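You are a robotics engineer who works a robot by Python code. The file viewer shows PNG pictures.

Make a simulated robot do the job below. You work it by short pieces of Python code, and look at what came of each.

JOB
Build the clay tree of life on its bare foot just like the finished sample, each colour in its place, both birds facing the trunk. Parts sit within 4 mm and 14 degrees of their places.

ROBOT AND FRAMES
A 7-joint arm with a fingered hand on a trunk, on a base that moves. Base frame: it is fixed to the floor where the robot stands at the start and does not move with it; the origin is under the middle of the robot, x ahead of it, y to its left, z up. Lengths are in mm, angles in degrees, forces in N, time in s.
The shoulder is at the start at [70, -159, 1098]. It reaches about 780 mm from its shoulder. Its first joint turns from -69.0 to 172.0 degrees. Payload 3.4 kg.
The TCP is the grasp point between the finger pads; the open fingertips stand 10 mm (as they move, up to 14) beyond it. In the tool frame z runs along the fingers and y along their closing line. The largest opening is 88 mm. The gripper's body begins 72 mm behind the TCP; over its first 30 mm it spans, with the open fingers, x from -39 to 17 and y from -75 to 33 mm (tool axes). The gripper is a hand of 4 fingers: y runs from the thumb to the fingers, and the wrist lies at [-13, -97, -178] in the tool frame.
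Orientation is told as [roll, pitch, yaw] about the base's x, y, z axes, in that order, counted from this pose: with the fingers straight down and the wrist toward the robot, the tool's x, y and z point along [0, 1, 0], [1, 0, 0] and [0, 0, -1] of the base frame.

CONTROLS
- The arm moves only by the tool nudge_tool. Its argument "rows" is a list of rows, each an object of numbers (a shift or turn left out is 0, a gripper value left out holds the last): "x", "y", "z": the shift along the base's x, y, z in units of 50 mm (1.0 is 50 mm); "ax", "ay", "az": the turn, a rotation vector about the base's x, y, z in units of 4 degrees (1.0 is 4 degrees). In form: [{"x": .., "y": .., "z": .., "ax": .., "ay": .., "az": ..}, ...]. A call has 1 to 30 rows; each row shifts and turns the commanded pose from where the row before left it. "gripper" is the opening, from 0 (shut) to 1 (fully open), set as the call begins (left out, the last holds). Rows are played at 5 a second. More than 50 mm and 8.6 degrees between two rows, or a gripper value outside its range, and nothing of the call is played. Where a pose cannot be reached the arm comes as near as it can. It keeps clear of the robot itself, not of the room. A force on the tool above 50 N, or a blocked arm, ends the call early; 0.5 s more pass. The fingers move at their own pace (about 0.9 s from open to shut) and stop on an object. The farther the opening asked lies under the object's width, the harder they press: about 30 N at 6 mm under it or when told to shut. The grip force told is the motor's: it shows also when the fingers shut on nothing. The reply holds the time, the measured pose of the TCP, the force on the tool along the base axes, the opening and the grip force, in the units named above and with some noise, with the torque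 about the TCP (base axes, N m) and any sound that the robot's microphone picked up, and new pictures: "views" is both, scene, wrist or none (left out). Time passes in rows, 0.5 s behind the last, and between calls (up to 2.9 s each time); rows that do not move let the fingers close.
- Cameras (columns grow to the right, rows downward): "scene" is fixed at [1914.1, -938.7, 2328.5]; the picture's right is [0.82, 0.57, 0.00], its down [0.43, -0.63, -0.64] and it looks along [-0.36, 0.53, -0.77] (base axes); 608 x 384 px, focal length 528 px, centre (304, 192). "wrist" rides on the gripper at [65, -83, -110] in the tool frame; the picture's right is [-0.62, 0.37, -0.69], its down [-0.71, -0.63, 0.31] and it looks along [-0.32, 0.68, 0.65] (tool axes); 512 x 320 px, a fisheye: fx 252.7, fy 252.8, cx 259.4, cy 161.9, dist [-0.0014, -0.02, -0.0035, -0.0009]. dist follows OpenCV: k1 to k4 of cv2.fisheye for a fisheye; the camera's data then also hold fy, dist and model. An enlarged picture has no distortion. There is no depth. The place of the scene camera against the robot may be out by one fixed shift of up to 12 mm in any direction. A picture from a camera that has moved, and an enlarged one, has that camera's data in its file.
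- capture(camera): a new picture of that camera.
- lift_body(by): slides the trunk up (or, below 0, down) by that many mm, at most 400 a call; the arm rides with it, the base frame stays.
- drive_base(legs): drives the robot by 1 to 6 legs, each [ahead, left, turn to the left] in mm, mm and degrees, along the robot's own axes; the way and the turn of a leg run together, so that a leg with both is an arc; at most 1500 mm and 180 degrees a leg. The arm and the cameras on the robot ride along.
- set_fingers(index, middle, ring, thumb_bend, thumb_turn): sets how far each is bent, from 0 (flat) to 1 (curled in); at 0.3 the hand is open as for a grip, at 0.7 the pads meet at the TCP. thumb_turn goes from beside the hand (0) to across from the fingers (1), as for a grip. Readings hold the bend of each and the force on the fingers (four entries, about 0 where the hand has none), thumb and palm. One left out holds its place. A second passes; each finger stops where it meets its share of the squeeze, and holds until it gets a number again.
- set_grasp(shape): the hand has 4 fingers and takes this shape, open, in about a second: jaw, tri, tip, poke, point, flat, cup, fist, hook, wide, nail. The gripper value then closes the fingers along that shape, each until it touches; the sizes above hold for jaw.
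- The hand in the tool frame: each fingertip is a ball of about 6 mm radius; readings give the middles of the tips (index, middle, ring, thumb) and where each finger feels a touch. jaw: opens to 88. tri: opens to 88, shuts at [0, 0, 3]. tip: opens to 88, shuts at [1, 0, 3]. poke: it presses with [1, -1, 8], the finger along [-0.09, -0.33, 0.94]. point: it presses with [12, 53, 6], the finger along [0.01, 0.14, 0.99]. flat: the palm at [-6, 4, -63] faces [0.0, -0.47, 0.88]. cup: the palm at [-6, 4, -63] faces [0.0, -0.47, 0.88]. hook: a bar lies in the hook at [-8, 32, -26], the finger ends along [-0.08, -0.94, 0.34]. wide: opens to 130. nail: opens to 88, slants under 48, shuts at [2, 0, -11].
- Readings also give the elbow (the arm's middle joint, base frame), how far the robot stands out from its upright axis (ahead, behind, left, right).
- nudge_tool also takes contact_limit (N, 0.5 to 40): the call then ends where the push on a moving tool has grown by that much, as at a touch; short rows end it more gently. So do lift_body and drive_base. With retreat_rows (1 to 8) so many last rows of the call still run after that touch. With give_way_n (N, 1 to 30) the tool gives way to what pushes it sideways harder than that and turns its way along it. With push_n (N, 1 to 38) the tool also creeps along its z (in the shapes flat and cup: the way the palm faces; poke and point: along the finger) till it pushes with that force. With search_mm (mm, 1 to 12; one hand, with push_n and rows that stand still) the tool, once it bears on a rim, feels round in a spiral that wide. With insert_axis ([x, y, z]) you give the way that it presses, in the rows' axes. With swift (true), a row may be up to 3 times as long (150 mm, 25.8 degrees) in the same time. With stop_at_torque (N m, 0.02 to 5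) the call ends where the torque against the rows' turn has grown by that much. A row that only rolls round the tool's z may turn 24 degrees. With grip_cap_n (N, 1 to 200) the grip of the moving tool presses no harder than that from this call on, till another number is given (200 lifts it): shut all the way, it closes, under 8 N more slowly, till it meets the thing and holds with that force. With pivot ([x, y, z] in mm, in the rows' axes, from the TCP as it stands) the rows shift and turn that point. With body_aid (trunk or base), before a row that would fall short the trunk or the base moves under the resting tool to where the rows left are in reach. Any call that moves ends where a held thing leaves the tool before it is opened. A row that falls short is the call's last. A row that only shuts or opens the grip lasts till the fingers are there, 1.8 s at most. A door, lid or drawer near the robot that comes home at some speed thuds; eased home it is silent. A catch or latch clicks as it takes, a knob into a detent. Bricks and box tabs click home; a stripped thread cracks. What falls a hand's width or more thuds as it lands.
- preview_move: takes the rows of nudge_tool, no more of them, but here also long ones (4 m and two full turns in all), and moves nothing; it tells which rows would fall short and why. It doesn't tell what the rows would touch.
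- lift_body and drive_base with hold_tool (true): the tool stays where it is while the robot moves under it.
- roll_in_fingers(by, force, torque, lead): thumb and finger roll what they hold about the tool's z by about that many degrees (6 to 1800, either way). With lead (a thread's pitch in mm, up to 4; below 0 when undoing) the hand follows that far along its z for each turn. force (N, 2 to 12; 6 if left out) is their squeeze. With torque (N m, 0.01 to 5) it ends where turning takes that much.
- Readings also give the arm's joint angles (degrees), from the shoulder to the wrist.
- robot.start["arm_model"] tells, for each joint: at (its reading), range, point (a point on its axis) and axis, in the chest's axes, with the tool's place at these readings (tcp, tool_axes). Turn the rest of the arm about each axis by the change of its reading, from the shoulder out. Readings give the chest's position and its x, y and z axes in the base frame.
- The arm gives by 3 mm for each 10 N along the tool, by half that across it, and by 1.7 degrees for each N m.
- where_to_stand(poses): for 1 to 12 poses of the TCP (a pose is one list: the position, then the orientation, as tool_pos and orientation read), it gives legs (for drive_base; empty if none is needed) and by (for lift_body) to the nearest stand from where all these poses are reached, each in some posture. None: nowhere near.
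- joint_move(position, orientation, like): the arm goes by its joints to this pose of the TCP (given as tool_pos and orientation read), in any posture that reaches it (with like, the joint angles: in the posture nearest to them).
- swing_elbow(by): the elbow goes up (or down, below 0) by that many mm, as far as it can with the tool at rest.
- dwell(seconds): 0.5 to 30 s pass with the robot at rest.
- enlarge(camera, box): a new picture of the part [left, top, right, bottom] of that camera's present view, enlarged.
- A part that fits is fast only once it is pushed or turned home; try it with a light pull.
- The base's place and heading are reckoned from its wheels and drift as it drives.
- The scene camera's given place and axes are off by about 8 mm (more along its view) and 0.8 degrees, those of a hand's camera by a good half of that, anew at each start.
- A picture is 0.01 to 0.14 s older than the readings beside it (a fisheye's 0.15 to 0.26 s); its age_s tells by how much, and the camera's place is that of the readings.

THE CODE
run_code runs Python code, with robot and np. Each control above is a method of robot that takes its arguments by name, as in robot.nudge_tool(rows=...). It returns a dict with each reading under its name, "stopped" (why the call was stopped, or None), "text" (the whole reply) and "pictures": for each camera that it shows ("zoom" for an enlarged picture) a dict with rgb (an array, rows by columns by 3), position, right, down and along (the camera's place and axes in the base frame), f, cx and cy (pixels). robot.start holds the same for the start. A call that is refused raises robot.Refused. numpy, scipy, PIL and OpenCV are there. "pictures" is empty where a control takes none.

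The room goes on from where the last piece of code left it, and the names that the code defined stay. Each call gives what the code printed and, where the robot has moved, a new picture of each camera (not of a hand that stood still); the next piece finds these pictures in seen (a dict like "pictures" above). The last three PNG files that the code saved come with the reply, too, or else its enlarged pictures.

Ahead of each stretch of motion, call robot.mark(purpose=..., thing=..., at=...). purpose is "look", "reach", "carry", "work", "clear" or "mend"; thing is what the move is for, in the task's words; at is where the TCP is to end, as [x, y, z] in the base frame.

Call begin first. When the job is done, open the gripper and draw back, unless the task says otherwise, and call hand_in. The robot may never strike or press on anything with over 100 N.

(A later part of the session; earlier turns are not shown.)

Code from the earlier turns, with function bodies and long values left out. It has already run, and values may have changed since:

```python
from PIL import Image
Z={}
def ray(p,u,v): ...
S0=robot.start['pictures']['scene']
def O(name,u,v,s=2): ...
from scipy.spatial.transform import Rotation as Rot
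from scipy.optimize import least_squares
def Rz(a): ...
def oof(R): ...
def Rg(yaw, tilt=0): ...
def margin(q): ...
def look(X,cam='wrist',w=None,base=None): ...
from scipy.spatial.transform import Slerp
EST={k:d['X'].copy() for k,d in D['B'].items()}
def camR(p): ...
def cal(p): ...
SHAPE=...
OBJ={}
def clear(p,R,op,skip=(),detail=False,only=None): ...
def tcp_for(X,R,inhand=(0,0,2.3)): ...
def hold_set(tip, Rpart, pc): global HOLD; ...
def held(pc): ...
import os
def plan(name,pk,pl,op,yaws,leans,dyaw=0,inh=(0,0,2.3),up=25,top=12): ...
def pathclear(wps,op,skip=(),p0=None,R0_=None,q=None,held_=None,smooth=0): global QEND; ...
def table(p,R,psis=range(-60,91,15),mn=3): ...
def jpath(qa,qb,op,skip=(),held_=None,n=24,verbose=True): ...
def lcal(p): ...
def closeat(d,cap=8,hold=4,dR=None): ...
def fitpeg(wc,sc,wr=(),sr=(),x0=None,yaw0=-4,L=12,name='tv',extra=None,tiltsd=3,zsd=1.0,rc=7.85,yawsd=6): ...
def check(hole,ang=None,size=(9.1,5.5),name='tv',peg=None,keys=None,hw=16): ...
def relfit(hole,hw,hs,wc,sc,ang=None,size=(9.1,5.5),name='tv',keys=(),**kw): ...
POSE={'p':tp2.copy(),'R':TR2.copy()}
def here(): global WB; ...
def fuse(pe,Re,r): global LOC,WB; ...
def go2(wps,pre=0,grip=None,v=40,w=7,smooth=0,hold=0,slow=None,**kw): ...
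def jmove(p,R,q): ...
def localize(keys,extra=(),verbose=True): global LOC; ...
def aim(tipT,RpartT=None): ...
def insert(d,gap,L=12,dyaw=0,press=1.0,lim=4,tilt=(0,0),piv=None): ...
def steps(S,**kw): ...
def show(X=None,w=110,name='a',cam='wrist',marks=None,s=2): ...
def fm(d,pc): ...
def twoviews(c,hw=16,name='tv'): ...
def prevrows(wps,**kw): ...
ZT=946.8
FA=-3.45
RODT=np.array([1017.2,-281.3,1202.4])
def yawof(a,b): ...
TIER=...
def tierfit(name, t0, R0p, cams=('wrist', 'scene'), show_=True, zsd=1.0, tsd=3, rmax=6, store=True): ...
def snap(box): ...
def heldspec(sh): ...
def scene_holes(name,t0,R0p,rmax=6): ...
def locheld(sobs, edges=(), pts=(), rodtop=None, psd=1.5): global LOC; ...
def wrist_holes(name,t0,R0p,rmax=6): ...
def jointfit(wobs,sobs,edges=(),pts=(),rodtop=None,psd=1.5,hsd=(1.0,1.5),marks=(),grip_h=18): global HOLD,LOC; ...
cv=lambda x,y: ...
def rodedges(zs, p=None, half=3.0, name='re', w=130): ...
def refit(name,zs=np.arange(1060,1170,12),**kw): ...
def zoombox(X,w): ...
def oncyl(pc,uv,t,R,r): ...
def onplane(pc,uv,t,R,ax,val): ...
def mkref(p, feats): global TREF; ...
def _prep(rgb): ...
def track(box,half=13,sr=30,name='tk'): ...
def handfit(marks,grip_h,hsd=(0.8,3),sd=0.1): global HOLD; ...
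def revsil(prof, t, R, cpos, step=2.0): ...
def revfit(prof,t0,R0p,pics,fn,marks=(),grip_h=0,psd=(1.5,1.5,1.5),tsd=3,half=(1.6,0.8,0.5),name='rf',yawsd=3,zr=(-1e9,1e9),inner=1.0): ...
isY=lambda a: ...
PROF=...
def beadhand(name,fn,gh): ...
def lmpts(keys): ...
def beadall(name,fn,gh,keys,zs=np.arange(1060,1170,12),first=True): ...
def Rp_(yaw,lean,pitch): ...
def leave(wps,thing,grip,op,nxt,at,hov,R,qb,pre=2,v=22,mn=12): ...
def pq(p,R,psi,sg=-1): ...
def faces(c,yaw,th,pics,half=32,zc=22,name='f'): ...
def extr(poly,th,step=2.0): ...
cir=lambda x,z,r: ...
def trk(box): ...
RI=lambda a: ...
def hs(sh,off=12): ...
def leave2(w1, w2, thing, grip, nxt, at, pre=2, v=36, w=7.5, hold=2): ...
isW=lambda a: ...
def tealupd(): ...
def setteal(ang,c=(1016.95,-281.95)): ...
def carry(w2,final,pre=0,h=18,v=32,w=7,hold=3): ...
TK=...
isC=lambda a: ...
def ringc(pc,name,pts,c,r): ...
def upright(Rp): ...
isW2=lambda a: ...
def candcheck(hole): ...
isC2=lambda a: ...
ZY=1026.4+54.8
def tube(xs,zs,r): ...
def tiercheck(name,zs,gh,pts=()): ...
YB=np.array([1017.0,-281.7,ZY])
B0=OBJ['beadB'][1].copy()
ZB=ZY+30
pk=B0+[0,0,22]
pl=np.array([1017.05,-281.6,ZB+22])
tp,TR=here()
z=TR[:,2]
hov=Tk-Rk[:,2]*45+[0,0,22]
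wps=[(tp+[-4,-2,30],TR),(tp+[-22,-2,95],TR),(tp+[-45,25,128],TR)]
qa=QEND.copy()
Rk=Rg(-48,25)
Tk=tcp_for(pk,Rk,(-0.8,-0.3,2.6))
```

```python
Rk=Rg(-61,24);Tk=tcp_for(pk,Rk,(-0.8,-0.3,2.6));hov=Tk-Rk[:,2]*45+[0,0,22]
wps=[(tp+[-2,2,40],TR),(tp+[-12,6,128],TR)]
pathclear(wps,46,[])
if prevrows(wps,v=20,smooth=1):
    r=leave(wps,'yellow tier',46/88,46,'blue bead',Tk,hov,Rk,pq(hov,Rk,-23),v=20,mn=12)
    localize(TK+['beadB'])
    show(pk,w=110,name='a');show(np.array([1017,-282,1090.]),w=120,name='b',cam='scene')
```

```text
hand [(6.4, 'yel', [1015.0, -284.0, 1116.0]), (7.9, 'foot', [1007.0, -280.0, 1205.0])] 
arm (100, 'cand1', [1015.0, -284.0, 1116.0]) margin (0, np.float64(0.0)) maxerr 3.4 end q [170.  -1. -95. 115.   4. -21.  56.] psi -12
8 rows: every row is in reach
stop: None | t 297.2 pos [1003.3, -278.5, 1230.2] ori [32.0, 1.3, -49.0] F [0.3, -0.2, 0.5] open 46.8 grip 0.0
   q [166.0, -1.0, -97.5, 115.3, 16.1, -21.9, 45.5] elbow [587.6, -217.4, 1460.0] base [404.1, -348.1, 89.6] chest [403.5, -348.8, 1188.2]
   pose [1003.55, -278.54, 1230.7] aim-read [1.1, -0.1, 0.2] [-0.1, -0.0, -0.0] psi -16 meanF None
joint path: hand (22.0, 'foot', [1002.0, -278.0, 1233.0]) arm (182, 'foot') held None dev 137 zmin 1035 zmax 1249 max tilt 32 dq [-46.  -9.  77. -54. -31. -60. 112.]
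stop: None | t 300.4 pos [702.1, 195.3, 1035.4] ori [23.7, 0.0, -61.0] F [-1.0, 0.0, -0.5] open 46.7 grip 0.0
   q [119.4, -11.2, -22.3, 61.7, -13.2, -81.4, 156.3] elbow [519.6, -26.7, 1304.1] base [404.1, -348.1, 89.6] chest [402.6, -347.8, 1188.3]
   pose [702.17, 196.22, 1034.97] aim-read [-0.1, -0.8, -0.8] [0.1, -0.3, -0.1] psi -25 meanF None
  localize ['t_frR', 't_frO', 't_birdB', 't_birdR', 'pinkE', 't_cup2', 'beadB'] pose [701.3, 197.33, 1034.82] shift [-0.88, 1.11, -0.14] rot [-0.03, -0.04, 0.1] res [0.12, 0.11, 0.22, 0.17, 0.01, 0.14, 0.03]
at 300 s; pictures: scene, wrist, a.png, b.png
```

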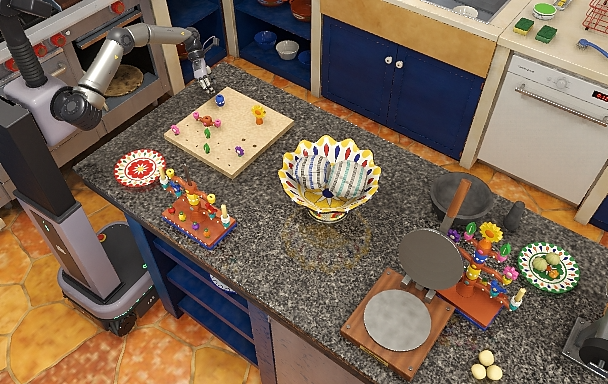

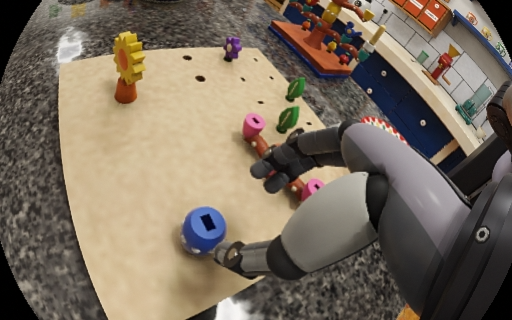

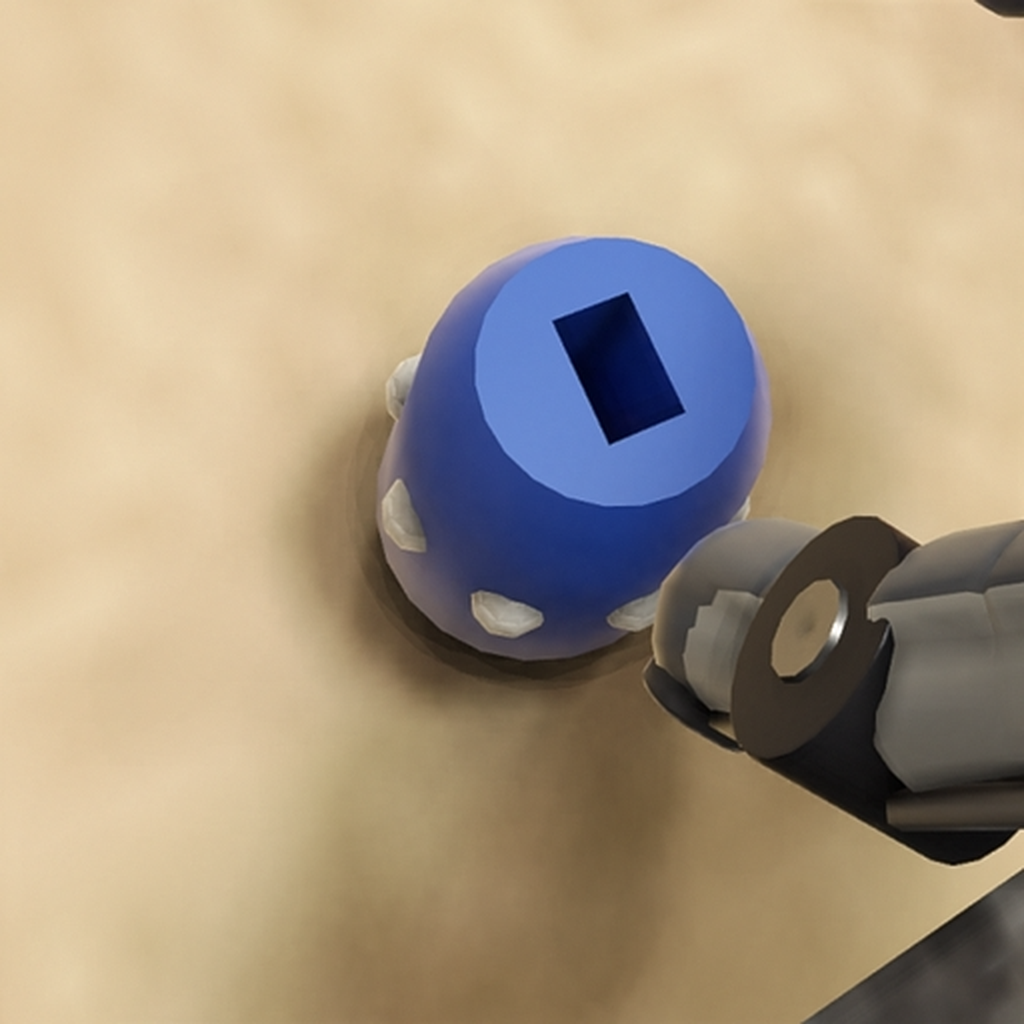

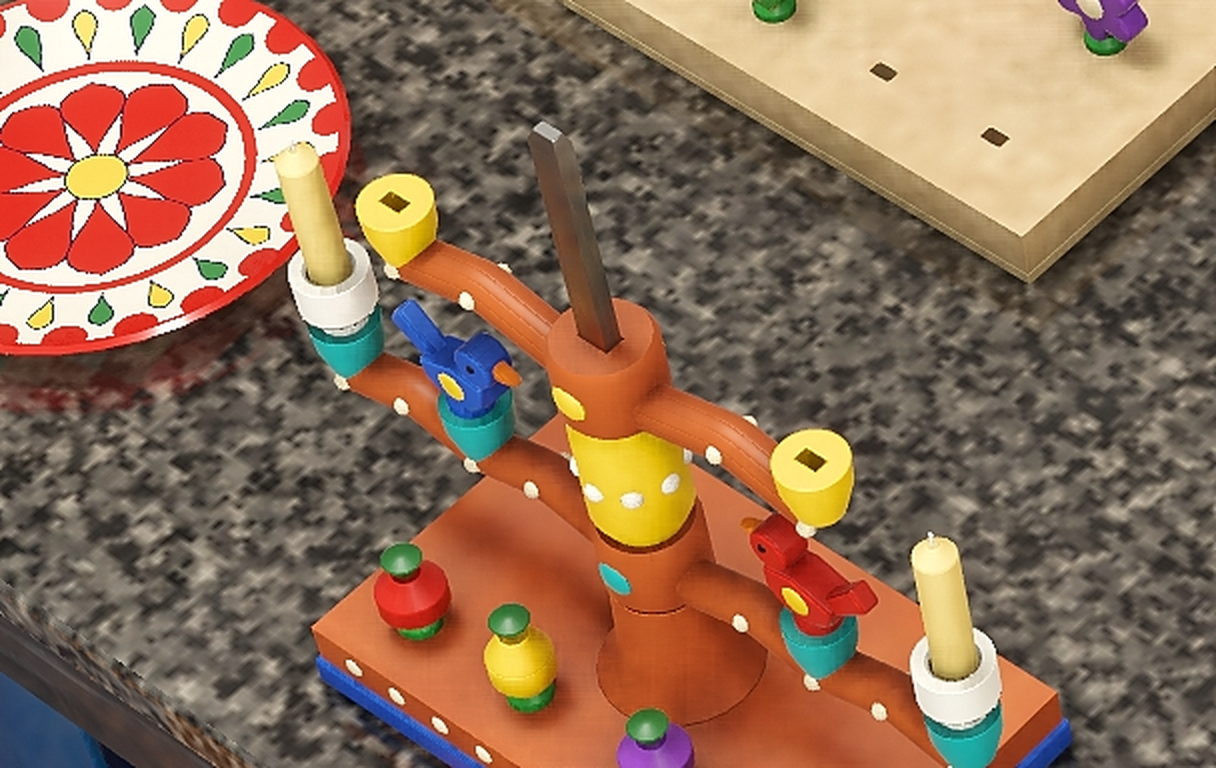

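```python
def tierupd(name,base):
    so=[o for o in scene_holes(name,base,Rz(FA)) if o[1][0]!=0];f=lambda x:Rz(x[3])@Rot.from_euler('y',x[4],degrees=True).as_matrix()
    s=least_squares(lambda x:np.r_[np.concatenate([np.cross(base+x[:3]+f(x)@(loc*[0.998,1,1])-o,d)/0.3 for k,loc,(o,d) in so]),x[:2]/0.4,x[2]/0.6,(x[3]-FA)/3,x[4]/0.3],[0,0,0,FA,0]);print(name,s.x.round(2),np.abs(s.fun).max().round(1),len(so))
    for k,x in TIER[name].items():EST[k]=base+s.x[:3]+f(s.x)@[x*0.998,0,30 if x==0 else 34]
    OBJ[name]=(name,base+s.x[:3],s.x[3]);return s.x
tierupd('yel',YB)
t,Rp=tierfit('beadB',B0,Rz(-5),store=False,zsd=0.3,tsd=0.2);os.remove('m.png');BY=Rot.from_matrix(Rp).as_euler('xyz',degrees=True)[2]
pk=np.r_[t[:2],ZT+22];Tk=tcp_for(pk,Rk,(-0.8,-0.5,2.6))
wps=[(Tk+[-6,-3,30],Rk),(Tk,Rk)]
pathclear(wps,46,['tray'])
if prevrows(wps,v=15):
    r=go2(wps,v=15,hold=2)
    localize(TK+['beadB']);tp,TR=here();print('in hand',TR.T@(pk-tp))
    show(pk,w=130,name='a')
```

```text
yel [ 0.1  0.3  0.1 -3.5 -0.1] 0.7 2
tier beadB [718.24, 205.19, 946.76] rpy [-0.0, -0.0, -5.39] delta [-0.05, 0.04, -0.04, -0.0, -0.0, -0.39] sd [0.24, 0.25, 0.24, 0.2, 0.2, 0.69]
    [('beadBw', 0.01), ('beadBs', 0.07)] [('beadBw', np.float64(-0.4)), ('beadBs', np.float64(-0.9))]
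hand [(5.1, 'beadB', [718.0, 205.0, 972.0]), (6.1, 'beadB', [716.0, 203.0, 984.0])] 
arm (133, 'beadB', [718.0, 205.0, 972.0]) margin (12, np.float64(0.0)) maxerr 0.0 end q [109.  -9. -24.  55. -13. -78. 158.] psi -26
6 rows: every row is in reach
stop: None | t 302.1 pos [720.2, 202.9, 971.3] ori [24.1, 0.1, -61.0] F [0.3, -0.6, -0.6] open 46.7 grip 0.0
   q [110.8, -8.0, -21.8, 57.0, -15.0, -77.4, 159.5] elbow [534.0, -12.0, 1262.0] base [404.1, -348.1, 89.6] chest [403.1, -348.0, 1185.2]
   pose [718.8, 204.01, 971.41] aim-read [-1.3, 1.3, 0.2] [-0.1, 0.0, -0.0] psi -23 meanF [0.24, 0.03, 0.28]
  localize ['t_frR', 't_frO', 't_birdB', 't_birdR', 'pinkE', 't_cup2'] pose [719.04, 203.24, 973.05] shift [0.24, -0.76, 1.64] rot [0.08, -0.01, 0.01] res [0.02, 0.07, 0.01, 0.19, 0.16, 0.15]
in hand [-1.5 -2.1  4. ]
at 302 s; pictures: scene, wrist, a.png
```

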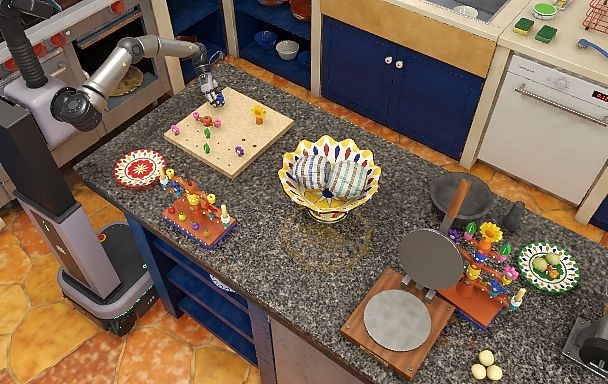

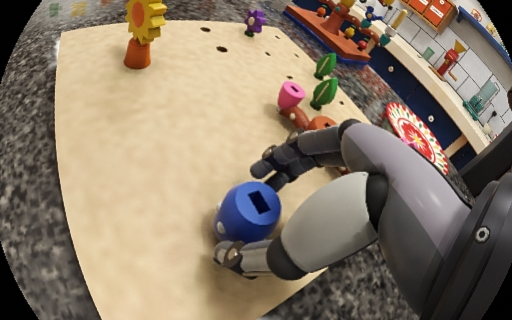

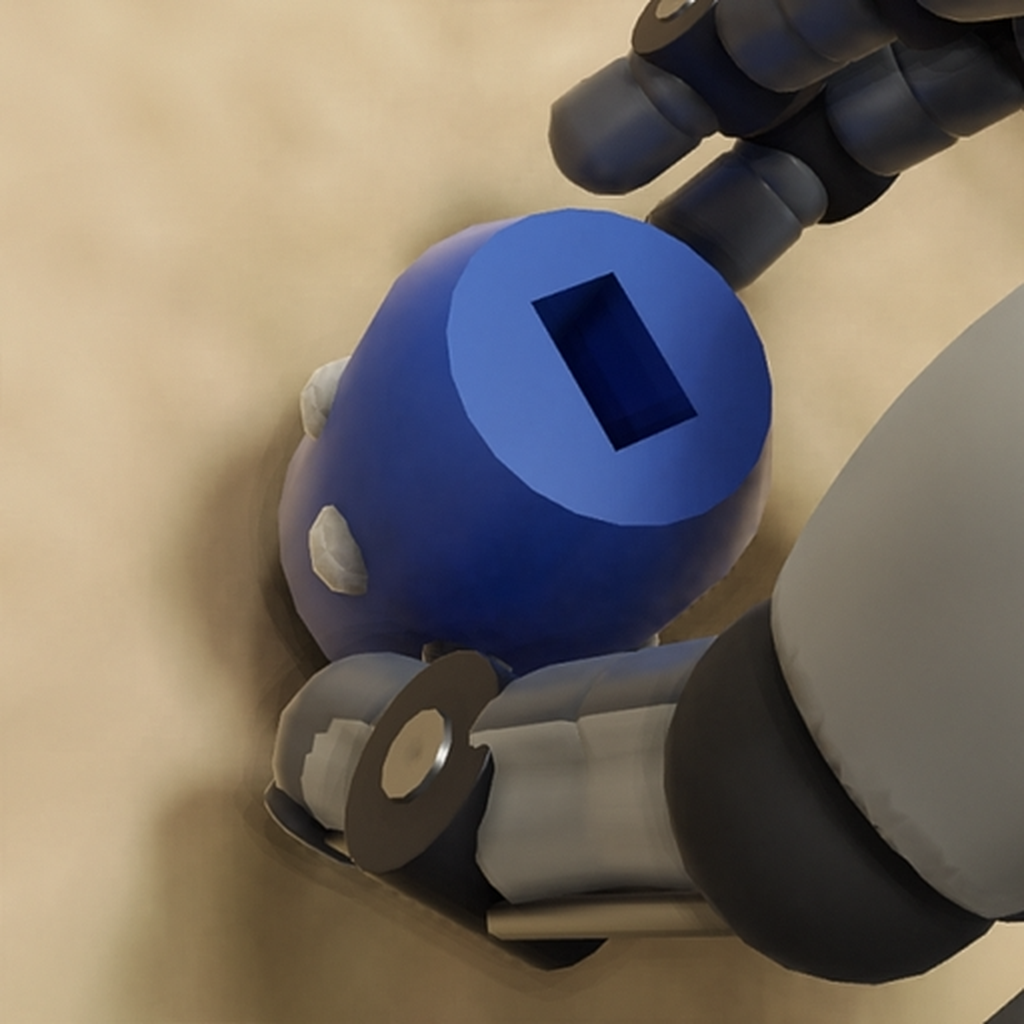

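```python
r=closeat(TR@[-0.7,-1.7,1.0],cap=10,hold=5)
localize(TK)
B0=np.r_[pk[:2],ZT];hold_set(B0,Rz(BY),lcal(WB))
BOX=zoombox(pk,130);REF=snap(BOX);Z['a']=REF;Image.fromarray(REF['rgb']).resize((1024,1024),Image.LANCZOS).save('a.png');REFL=lcal(REF)
tp,TR=here();Th,Rh=aim(RODT+[0,0,14],Rz(FA));print(Th,oof(Rh))
sl=Slerp([0,1],Rot.from_matrix([TR,Rh]))
wps=[(tp+[3,-2,50],TR),(tp+[40,-30,110],TR),(np.array([900,-30,1200]),RI(0.5)),(Th+[-22,70,16],RI(0.95)),(Th+[0,0,12],Rh)]
pathclear(wps+[(Th+[0,0,-105],Rh)],28,['beadB']);pathclear(wps,28,['beadB'],held_=heldspec('beadB'));prevrows(wps+[(Th+[0,0,-105],Rh)],v=35,w=7.5,smooth=1)
```

```text
stop: None | t 303.9 pos [718.3, 204.0, 969.9] ori [24.1, 0.1, -61.0] F [0.5, 0.1, -0.1] open 26.8 grip 9.9
   q [110.4, -7.9, -21.8, 56.3, -15.0, -77.7, 159.5] elbow [536.7, -13.3, 1257.4] base [404.1, -348.1, 89.5] chest [403.1, -348.1, 1185.2]
   pose [718.29, 204.64, 971.1] aim-read [-0.6, -0.1, 1.7] [-0.0, -0.0, -0.0] psi -23 meanF [0.11, 0.08, 0.05]
[5.1, 4.9, 0.1, 0.0, 9.5, 0.0] [[6.7, 18.8, 2.4], [-6.6, 19.4, 2.8], [-21.3, -6.5, -50.7], [0.1, -20.9, 2.5]]
  localize ['t_frR', 't_frO', 't_birdB', 't_birdR', 'pinkE', 't_cup2'] pose [718.33, 204.61, 971.28] shift [0.04, -0.03, 0.18] rot [-0.06, -0.07, 0.03] res [0.01, 0.04, 0.05, 0.19, 0.13, 0.07]
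[1017.3 -281.9 1240.9] [ 24.1   0.1 -59. ]
hand [(7.6, 'foot', [1017.0, -282.0, 1136.0]), (7.6, 'foot', [1017.0, -282.0, 1150.0])] 
arm (102, 'foot', [1017.0, -282.0, 1136.0]) margin (0, np.float64(0.0)) maxerr 0.2 end q [160.  12. -90. 116. -15. -17.  87.] psi -21
hand [(28.4, 'tray', [719.0, 204.0, 985.0]), (38.1, 'foot', [1013.0, -269.0, 1254.0])] 
arm (161, 'tray', [719.0, 204.0, 985.0]) margin (0, np.float64(0.0)) maxerr 0.2 end q [170.   3. -90. 103. -20. -39.  82.] psi -12
held [(15.5, 'tray', [719.0, 204.0, 985.0]), (25.0, 'foot', [1017.0, -282.0, 1253.0])]
25 rows: every row is in reach
at 304 s; pictures: scene, wrist, a.png
```

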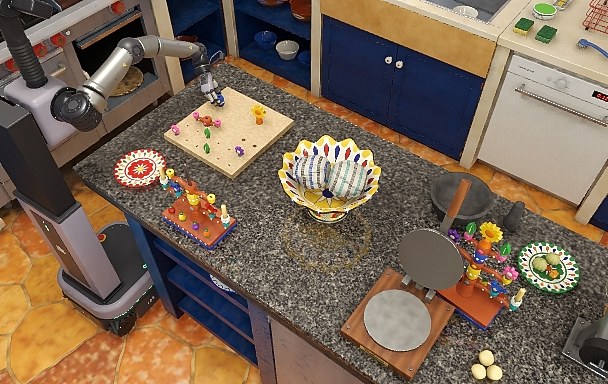

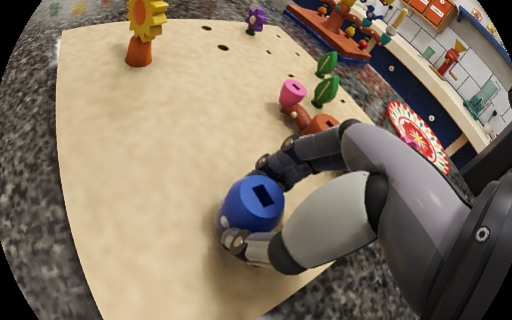

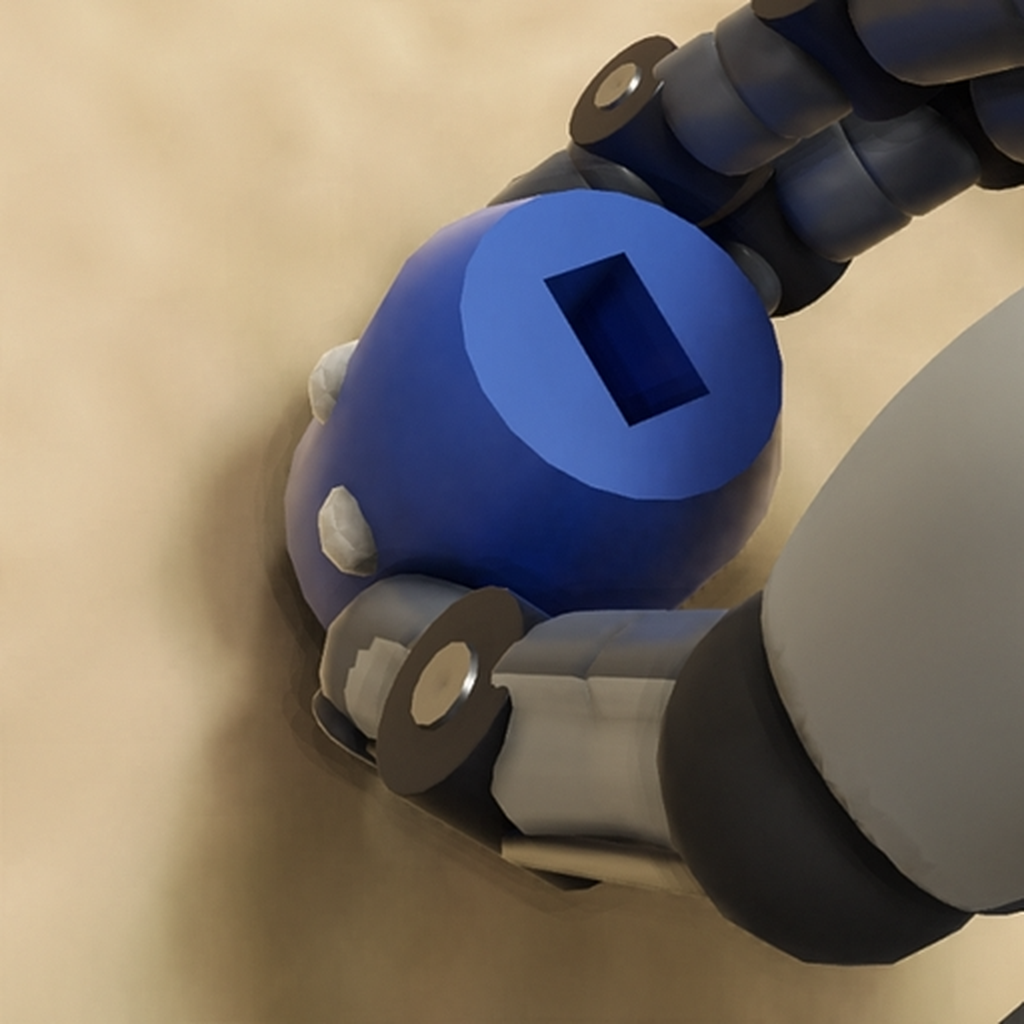

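```python
isB=lambda a:(a[...,2]>1.25*a[...,0])&(a[...,2]>35)
cl=[(543,280),(624,252),(710,393),(630,427)];locs=[[sx*6.35,sy*3.85,41.9] for sx,sy in[(1,1),(1,-1),(-1,-1),(-1,1)]]
t,Rp=held(lcal(WB))
t,Rp=revfit(PROF['beadB'],t,Rp,[(REFL,0.3)],isB,marks=[(l,ray(REFL,*O('a',*c)[1:]),0.12) for c,l in zip(cl,locs)],grip_h=22,psd=(1,1,0.3));hold_set(t,Rp,lcal(WB))
mkref(REF,[('c%d'%i,O('a',*c)[1:],l) for i,(c,l) in enumerate(zip(cl,locs))])
robot.mark(purpose='carry',thing='blue bead',at=(Th+[0,0,-105]).round(1).tolist())
r=carry(wps,(Th,Rh),h=18,v=36)
t0,R0p=beadall('beadB',isB,22,['yelW','yelE'],zs=np.arange(1120,1170,7))
```

```text
revfit [718.86, 204.3, 946.82] [0.73, 0.52, -5.42] delta [0.79, -1.19, 0.02, 0.78, 0.45, -0.03] sd [0.19, 0.29, 0.26, 0.62, 0.51, 0.57] n 33 med 0.08 marks 0.4
stop: None | t 310.1 pos [1016.9, -282.0, 1239.9] ori [24.3, -0.1, -59.5] F [1.3, 0.7, -0.2] open 26.9 grip 10.0
   q [159.0, 3.5, -96.4, 105.2, 0.7, -34.6, 67.5] elbow [609.3, -185.3, 1448.4] base [404.1, -348.1, 89.5] chest [404.2, -348.8, 1186.7]
   pose [1017.01, -281.39, 1240.43] aim-read [0.7, -1.1, 1.0] [0.1, 0.3, 0.4] psi -25 meanF [0.02, -0.29, -0.8]
[[6.7, 18.8, 2.4], [-7.4, 18.0, 2.3], [-20.4, -4.3, -54.9], [1.4, -22.1, 2.4]] [5.2, 4.4, 0.1, 0.0, 9.1, 0.0]
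  track [('c0', -1.7, 2.6, 0.99), ('c1', -1.5, 3.8, 0.99), ('c2', -3.8, 5.7, 0.96), ('c3', -3.8, 4.7, 0.97)]
  revfit [1019.2, -280.25, 1215.67] [2.06, -2.13, -4.53] delta [0.58, 1.01, -0.33, 1.29, -2.49, -0.68] sd [0.15, 0.22, 0.31, 0.34, 0.35, 0.55] n 53 med 0.03 marks 0.4
  rod edges 1.6 [(-1, 1120, 1.5), (-1, 1127, 1.6), (-1, 1134, 1.5), (-1, 1141, 1.6), (-1, 1148, 1.6), (-1, 1155, 1.7), (-1, 1162, 1.65), (-1, 1169, 1.6), (1, 1120, 1.6), (1, 1127, 1.6), (1, 1134, 1.55), (1, 1141, 1.6), (1, 1148, 1.55), (1, 1155, 1.6), (1, 1162, 1.65), (1, 1169, 1.65)]
1 cups
  joint [] [] shift [1.42, 0.67, 0.12] rot [0.01, -0.03, -0.02] in hand [-0.01, -0.0, 0.03, -0.02, -0.02, -0.01] 
  res [0.5, 0.2, -0.0, -0.3, 0.1, -0.0, -0.2, -0.1, 0.0, -0.1, -0.2, 0.0, 0.3, 0.3, -0.1, -0.3, 0.1, -0.1, -0.1, 0.3, 0.3, 0.3, 0.0]
  part [1020.61, -279.59, 1215.82] [2.05, -2.15, -4.51] rodtop-part [-3.41, -1.71, -13.42]
  revfit [1020.33, -279.28, 1216.27] [1.99, -1.93, -4.62] delta [-0.2, 0.33, 0.45, -0.04, 0.23, -0.12] sd [0.11, 0.16, 0.22, 0.34, 0.33, 0.54] n 85 med 0.11 marks 0.3
rodtop-part [-3.13, -2.02, -13.87]
at 310 s; pictures: scene, wrist, rf.png
```

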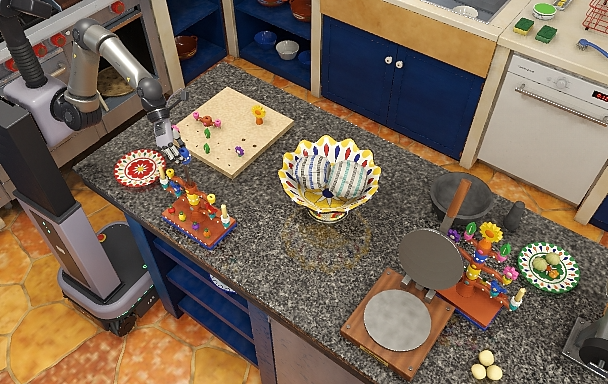

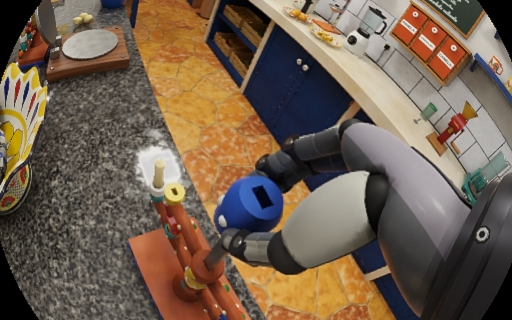

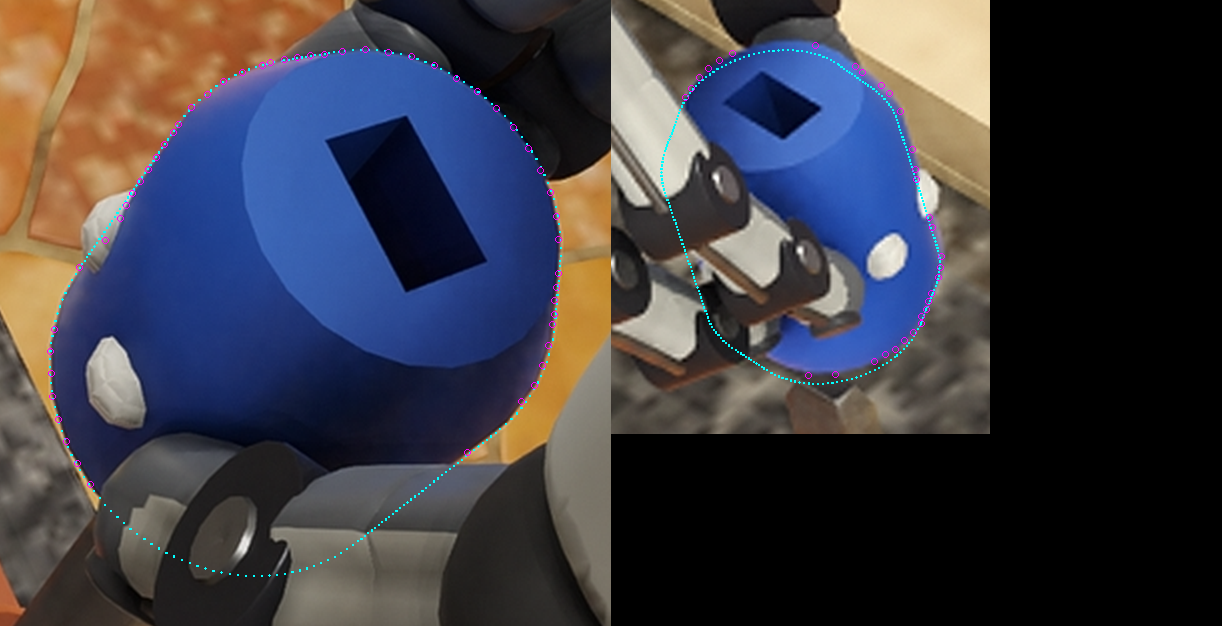

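```python
def beadall(name,fn,gh,keys,zs,first=True):
    mm=beadhand(name,fn,gh)
    t0,R0p=held(lcal(WB));e=rodedges(zs);os.remove('re.png');pts=lmpts(keys)
    ps=cal(look(t0+R0p[:,2]*20,cam='scene',base=cal(S0),w=60));ts,Rs=revfit(PROF[name],t0,R0p,[(ps,0.4)],fn,grip_h=gh,psd=(2,2,2),tsd=0.3,half=(3,2,1.2,0.6),name='rs')
    c=ts+Rs[:,2]*gh;d=c-ps['position'];so=[('c',np.array([0,0,gh]),(ps['position'],d/np.linalg.norm(d)))]*2
    t0,R0p=jointfit([],so,e,pts,hsd=(0.25,0.4),marks=mm,grip_h=gh)
    pw=lcal(snap(BOX));Rc=camR(lcal(WB));os.remove('rs.png')
    t0,R0p=revfit(PROF[name],t0,R0p,[(pw,0.3),(ps,0.5)],fn,marks=[(loc,(pw['position'],Rc@a),0.12) for k,loc,a in mm],grip_h=gh,psd=(0.5,0.5,0.5));hold_set(t0,R0p,lcal(WB))
    print('rodtop-part',(RODT-t0).round(2).tolist());return t0,R0p
t0,R0p=beadall('beadB',isB,22,['yelW','yelE'],zs=np.arange(1120,1170,7))
```

```text
track [('c0', -1.7, 2.6, 0.99), ('c1', -1.5, 3.8, 0.99), ('c2', -3.8, 5.7, 0.96), ('c3', -3.8, 4.7, 0.97)]
  revfit [1020.55, -279.48, 1215.92] [2.09, -2.09, -4.54] delta [0.16, -0.23, -0.35, 0.08, -0.17, 0.08] sd [0.15, 0.22, 0.31, 0.34, 0.36, 0.55] n 52 med 0.03 marks 0.4
  rod edges -0.05 [(-1, 1120, -0.05), (-1, 1127, -0.05), (-1, 1134, -0.05), (-1, 1141, -0.0), (-1, 1148, -0.05), (-1, 1155, -0.05), (-1, 1162, -0.0), (-1, 1169, -0.05), (1, 1120, -0.0), (1, 1127, -0.0), (1, 1134, -0.05), (1, 1141, -0.1), (1, 1148, -0.05), (1, 1155, -0.0), (1, 1162, -0.0), (1, 1169, 0.1)]
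  revfit [1019.86, -277.77, 1216.84] [2.11, -2.03, -5.49] delta [-0.68, 1.7, 0.92, 0.03, 0.06, -0.94] sd [1.06, 0.87, 1.33, 0.27, 0.28, 2.86] n 55 med 0.07 marks None
  joint [] ['c', 'c'] shift [-0.25, 1.13, 1.4] rot [0.02, 0.1, -0.06] in hand [-0.01, 0.06, 0.08, 0.04, -0.05, 0.03] 
  res [0.3, 0.1, 0.0, -0.3, 0.0, 0.0, -0.2, -0.0, 0.0, -0.1, -0.1, 0.0, -0.2, -0.4, -0.1, -0.2, -0.4, -0.1, 0.3, 0.4, 0.5, 0.4, 0.5, 0.2, 0.2, 0.3, -0.0, -0.2, 0.1]
  part [1020.29, -278.32, 1217.4] [2.01, -2.1, -4.56] rodtop-part [-3.09, -2.98, -15.0]
  revfit [1020.23, -278.28, 1217.42] [2.04, -2.0, -4.6] delta [-0.03, 0.03, 0.02, 0.04, 0.1, -0.04] sd [0.08, 0.08, 0.1, 0.32, 0.3, 0.54] n 105 med 0.07 marks 0.4
rodtop-part [-3.03, -3.02, -15.02]
at 310 s; pictures: rf.png
```

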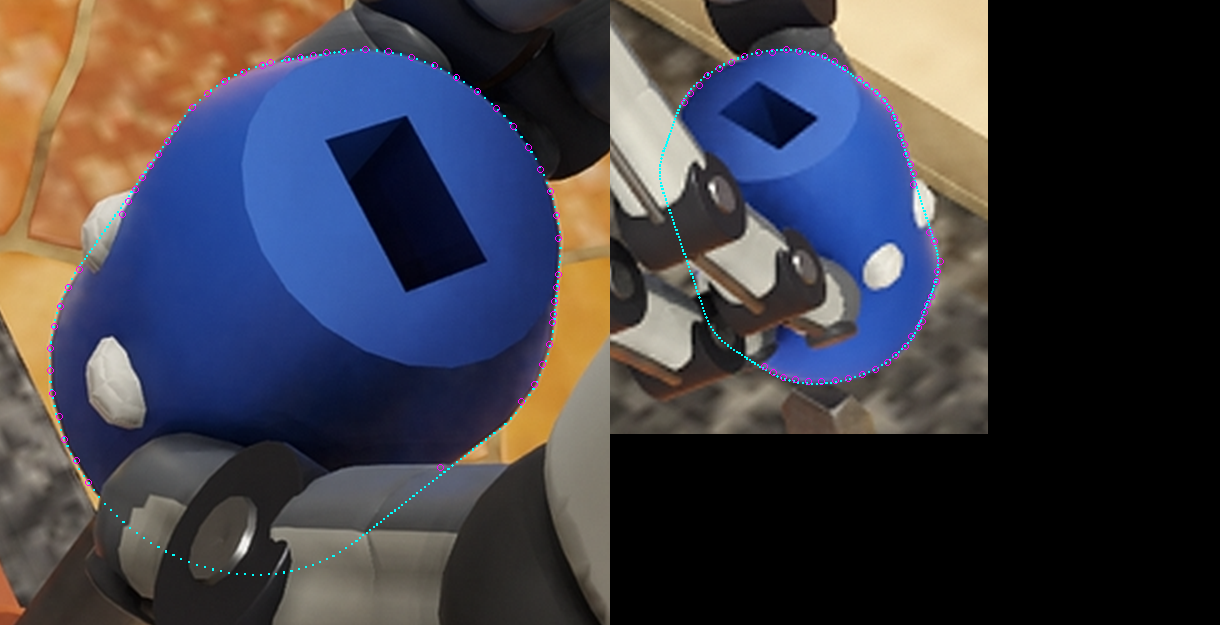

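```python
T,R=aim(RODT+[0,0,3.5],Rz(FA));print(T,oof(R))
r=go2([(T,R)],v=8,hold=3)
t0,R0p=beadall('beadB',isB,22,['yelW','yelE'],zs=np.arange(1120,1160,6))
tp,TR=here();d=np.array([0,-0.4,ZB-t0[2]]);print(clear(tp+d,TR,28,['beadB'],detail=True));prevrows([(tp+d,TR)],v=5)
```

```text
[1016.1 -281.8 1230.5] [ 21.4  -0.7 -58.2]
stop: None | t 311.4 pos [1015.6, -283.4, 1227.3] ori [21.6, -0.5, -58.0] F [0.5, -0.1, 0.9] open 26.9 grip 10.4
   q [159.0, 4.5, -95.8, 105.5, -0.2, -34.6, 65.9] elbow [610.9, -185.3, 1447.8] base [404.1, -348.1, 89.5] chest [404.3, -348.9, 1186.7]
   pose [1015.7, -282.27, 1229.43] aim-read [0.9, 1.0, 2.4] [-0.3, 0.1, -0.2] psi -25 meanF [0.15, 0.12, -0.81]
  track [('c0', -1.7, 2.5, 0.99), ('c1', -1.5, 3.9, 0.99), ('c2', -3.8, 5.8, 0.96), ('c3', -3.8, 4.8, 0.98)]
  revfit [1016.99, -281.82, 1204.56] [0.24, -0.2, -3.18] delta [0.1, -0.18, -0.25, -0.01, -0.13, 0.03] sd [0.13, 0.21, 0.29, 0.33, 0.34, 0.55] n 57 med 0.05 marks 0.4
  rod edges 0.35 [(-1, 1120, 0.25), (-1, 1126, 0.3), (-1, 1132, 0.35), (-1, 1138, 0.35), (-1, 1144, 0.35), (-1, 1150, 0.4), (-1, 1156, 0.45), (1, 1120, 0.35), (1, 1126, 0.3), (1, 1132, 0.3), (1, 1138, 0.3), (1, 1144, 0.35), (1, 1150, 0.4), (1, 1156, 0.35)]
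  revfit [1017.32, -279.98, 1204.99] [0.2, -0.12, -2.42] delta [0.36, 1.85, 0.42, -0.04, 0.08, 0.76] sd [1.06, 0.87, 1.35, 0.28, 0.28, 2.75] n 55 med 0.09 marks None
  joint [] ['c', 'c'] shift [0.1, 1.69, 0.23] rot [-0.02, 0.13, -0.13] in hand [0.01, 0.07, 0.07, 0.07, -0.11, 0.05] 
  res [0.4, 0.2, -0.0, -0.4, 0.0, 0.0, -0.3, -0.1, 0.0, -0.1, -0.2, 0.0, -0.4, -0.5, 0.0, -0.4, -0.5, 0.0, 0.7, 0.5, 0.6, 0.3, 0.6, 0.2, 0.3, 0.2, 0.3, 0.0, 0.1]
  part [1017.1, -280.09, 1204.86] [0.17, -0.19, -3.12] rodtop-part [0.1, -1.21, -2.46]
  revfit [1017.04, -280.05, 1204.88] [0.18, -0.12, -3.15] delta [-0.03, 0.03, 0.02, 0.02, 0.07, -0.03] sd [0.08, 0.08, 0.11, 0.31, 0.3, 0.55] n 110 med 0.09 marks 0.4
rodtop-part [0.16, -1.25, -2.48]
{'foot': np.float64(6.5), 'yel': np.float64(14.0), 'beadY': np.float64(43.6), 'birdR': np.float64(76.4)}
20 rows: every row is in reach
at 311 s; pictures: scene, wrist, rf.png
```

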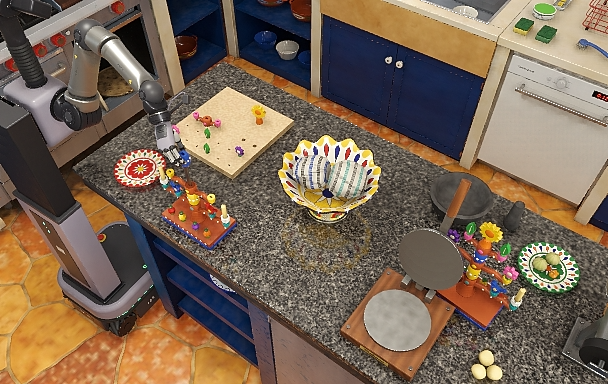

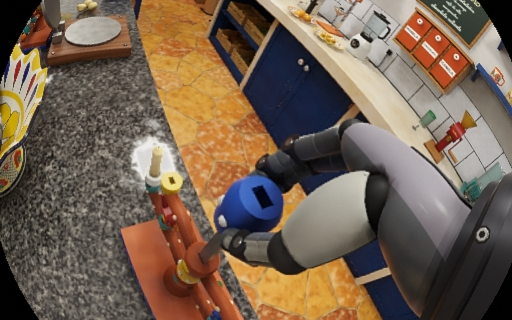

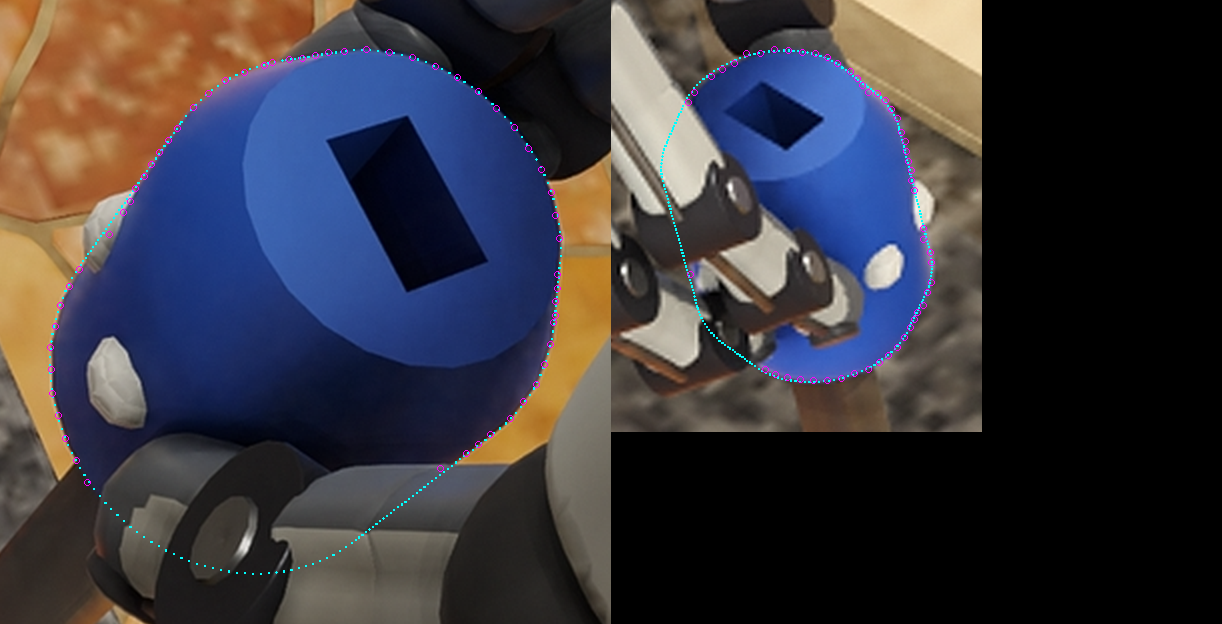

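```python
import inspect
print(here())
```

```text
(array([1015.8, -280.6, 1229.7]), array([[ 0.8,  0.5,  0.3],
       [ 0.5, -0.8,  0.2],
       [ 0.4,  0. , -0.9]]))
at 311 s; pictures: none, as the robot has not moved
```

```python
robot.mark(purpose='carry',thing='blue bead',at=[1016,-282,1136])
r=insert((0.1,-1.2),2.5,L=45,press=0,lim=4)
print(r['text'][:900])
```

```text
stop: None | t 316.0 pos [1014.7, -285.8, 1181.3] ori [21.6, -0.4, -58.0] F [0.7, -0.1, -1.0] open 27.4 grip 10.3
   q [157.0, 7.2, -94.1, 111.5, 1.1, -26.0, 67.3] elbow [628.7, -175.1, 1442.2] base [404.1, -348.1, 89.6] chest [404.4, -348.9, 1186.7]
   pose [1015.43, -283.22, 1181.92] aim-read [1.0, 3.2, 0.5] [-0.2, 0.1, -0.0] psi -26 meanF [0.58, -0.31, -0.45]
   moved [-0.4, -2.6, -47.7] of [0.1, -1.2, -47.5]
time_s: 316.0
tool_pos: [1014.7, -285.8, 1181.3]
orientation: [21.6, -0.4, -58.0]
wrist_force: [0.7, -0.1, -1.0]
mean force: [0.58, -0.31, -0.45]
torque: [0.02, -0.02, 0.0]
opening: 27.4
grip_force: 10.3
shape: tri
bend: [0.59, 0.6, 1.0, 0.56, 1.0]
finger forces: [4.6, 3.9, 0.1, 0.0, 8.4, 0.1]
fingertips: [[8.2, 17.9, 3.5], [-8.8, 18.2, 2.7], [-20.4, -4.3, -54.9], [1.1, -21.8, 2.5]]
touch: [[7.1, 14.4, 2.8], [-7.1, 13.5, 3.7], -, [1.3, -17.8, 3.1]]
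joint angles: [157.0, 7.2, -94.1, 111.5, 1.1, -26.0, 67.3]
elbow: [628.7, -175.1, 1442.2]
joints allow a turn about the tool's z of: [140.0, -20.0]
trunk travel left (down, up): [-810.0, 30.0]
robot x, y, heading: [404.1, -348.1, 89.6]
stands out: [259.0, 245.0, 249.0, 641.0]
chest position: [404.4, -348.9, 1186.7]
chest axes: [[0.0096, 1.0, 0.0002], [-1.0, 0.0096, 0.0017], [0.0017, -0.0002, 1.0]]
at 316 s; pictures: scene, wrist
```

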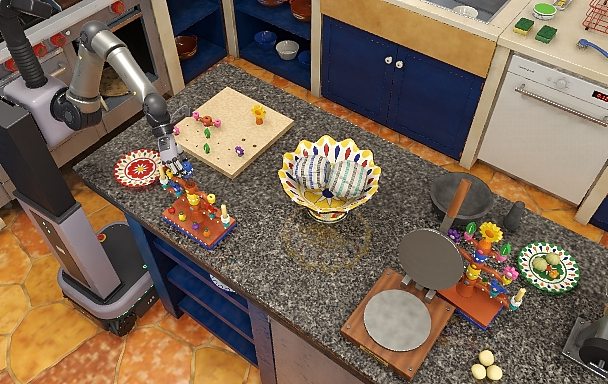

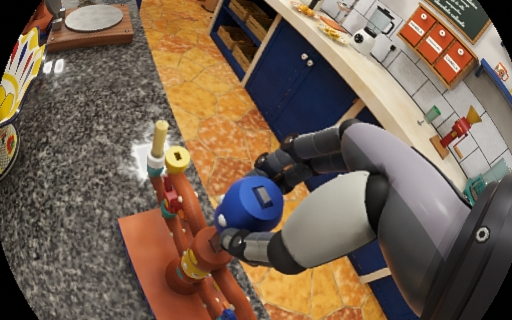

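```python
tp,TR=here();t,Rp=held(lcal(WB));print(tp,t);dz=ZB-(1204.88-47.75);print(dz)
w=[(tp+[0.5,0,dz+4],TR)]
pathclear([(tp+[0.5,0,dz-1],TR)],30,skip=['beadB','rod'])
if prevrows([(tp+[0.5,0,dz-1],TR)],v=10):
    r=go2(w,v=10,slow=([(tp+[0.5,0,dz-1],TR)],1.8),contact_limit=4,hold=2)
    print(POSE['p']-tp, r['finger forces'])
```

```text
[1015.4 -283.2 1181.9] [1016.7 -282.6 1157.1]
-45.930000000000064
hand [(7.7, 'foot', [1016.0, -283.0, 1135.0]), (7.7, 'foot', [1016.0, -283.0, 1147.0])] 
arm (102, 'foot', [1016.0, -283.0, 1135.0]) margin (14, np.float64(0.0)) maxerr 0.0 end q [154.  12. -91. 115.   4. -18.  68.] psi -28
6 rows: every row is in reach
stop: None | t 318.9 pos [1015.7, -285.2, 1134.3] ori [21.6, -0.5, -58.0] F [0.0, -0.3, 0.8] open 26.6 grip 9.8
   q [154.5, 11.4, -91.6, 115.7, 2.9, -17.7, 69.0] elbow [645.2, -166.7, 1431.1] base [404.1, -348.1, 89.6] chest [404.1, -349.0, 1186.7]
   pose [1015.69, -283.71, 1134.93] aim-read [0.5, 1.1, 0.1] [-0.1, 0.1, 0.0] psi -27 meanF [-0.21, -0.35, 0.36]
[  0.3  -0.5 -47. ] [4.8, 4.6, 0.1, 0.0, 8.6, 0.0]
at 319 s; pictures: scene, wrist
```

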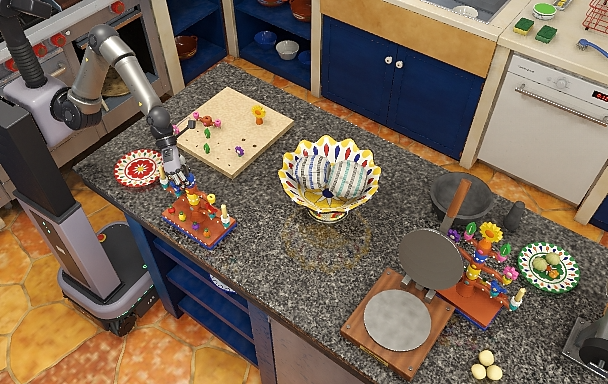

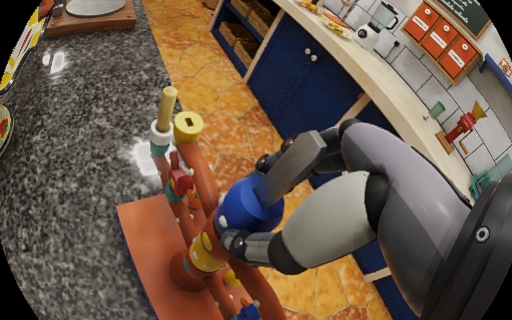

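```python
p=look(np.array([1017,-282,1115.]),cam='scene',base=cal(S0),w=50)
from PIL import Image
Image.fromarray(p['rgb']).save('a.png')
print({k:np.round(v,1).tolist() for k,v in EST.items()});print(TK);print({k:(v[0],np.round(v[1],1).tolist(),v[2]) for k,v in OBJ.items()})
```

```text
{'tealWW': [882.9, -274.2, 1030.6], 'tealW': [942.6, -277.7, 1030.6], 'tealH': [1017.3, -282.0, 1026.6], 'yelW': [929.4, -276.1, 1115.2], 'yelH': [1017.1, -281.4, 1111.3], 'pinkW': [699.7, 82.0, 980.8], 'pinkH': [749.3, 87.9, 976.9], 'pinkE': [798.8, 93.8, 980.8], 'beadB': [718.3, 205.1, 988.7], 'beadY': [828.4, 207.3, 1001.6], 'frP': [689.1, 39.7, 974.6], 'frY': [739.4, -24.3, 986.0], 'frR': [905.0, 24.3, 979.3], 'frO': [954.6, -39.3, 981.5], 'tealE': [1092.0, -286.3, 1030.6], 'tealEE': [1151.7, -289.8, 1030.6], 'h1': [934.3, -316.6, 951.0], 'h2': [984.0, -319.6, 951.0], 'h3': [1043.8, -323.4, 951.1], 'h4': [1093.6, -326.3, 951.0], 'yelE': [1104.8, -286.8, 1115.4], 't_frR': [905.0, 24.0, 946.8], 'rodSW': [1013.0, -283.0, 1202.3], 't_frO': [954.6, -39.4, 946.9], 't_flP': [685.3, -20.3, 946.8], 't_frY': [739.2, -24.2, 946.8], 't_birdB': [793.0, -28.0, 946.8], 't_leaf2': [846.9, -31.9, 946.8], 't_cup2': [900.7, -35.7, 946.8], 't_frP': [689.6, 39.6, 946.8], 't_cup1': [743.4, 35.7, 946.8], 't_leaf1': [797.3, 31.8, 946.8], 't_birdR': [851.2, 28.0, 946.8], 't_flV': [958.9, 20.2, 946.8], 'rodNW': [1013.6, -279.2, 1202.5]}
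['t_frR', 't_frO', 't_frY', 't_frP', 't_birdB', 't_birdR', 'pinkW', 'pinkH', 'pinkE', 't_cup1', 't_cup2']
{'flP': ('flower', [685.3, -20.3, 946.8], -4), 'frP': ('fruitP', [1043.8, -323.4, 951.1], 0), 'frY': ('fruitY', [984.0, -319.6, 951.0], 0), 'cup1': ('cup', [1151.7, -289.8, 1030.6], 0), 'birdB': ('bird', [942.2, -276.7, 1030.6], -4), 'leaf1': ('leaf', [797.3, 31.8, 946.8], -4), 'leaf2': ('leaf', [846.9, -31.9, 946.8], -4), 'birdR': ('bird', [1091.6, -287.1, 1030.6], 176), 'cup2': ('cup', [882.9, -274.2, 1030.6], 0), 'frR': ('fruitR', [934.3, -316.6, 951.0], 0), 'frO': ('fruitO', [1093.6, -326.3, 951.0], 0), 'flV': ('flower', [958.9, 20.2, 946.8], -4), 'cand1': ('cand', [883.3, -274.2, 1058.9], 0), 'cand2': ('cand', [1152.2, -290.2, 1058.9], 0), 'pink': ('pink', [749.3, 87.9, 946.8], np.float64(6.810016651904917)), 'teal': ('teal', [1017.3, -282.0, 996.6], -3.33), 'yel': ('yel', [1017.1, -281.4, 1081.3], np.float64(-3.493556658102501)), 'beadY': ('beadY', [1016.9, -281.9, 1026.6], -3.45), 'beadB': ('beadB', [718.3, 205.1, 946.8], -5), 'sun': ('sun', [908.0, 205.0, 945.0], -4), 'foot': ('foot', [1017.0, -281.8, 951.0], -3.45), 'tray': ('tray', [832.0, 113.0, 945.0], -3.5), 'bowl': ('bowl', [1355.0, 0.0, 925.0], 0)}
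at 319 s; pictures: a.png
```

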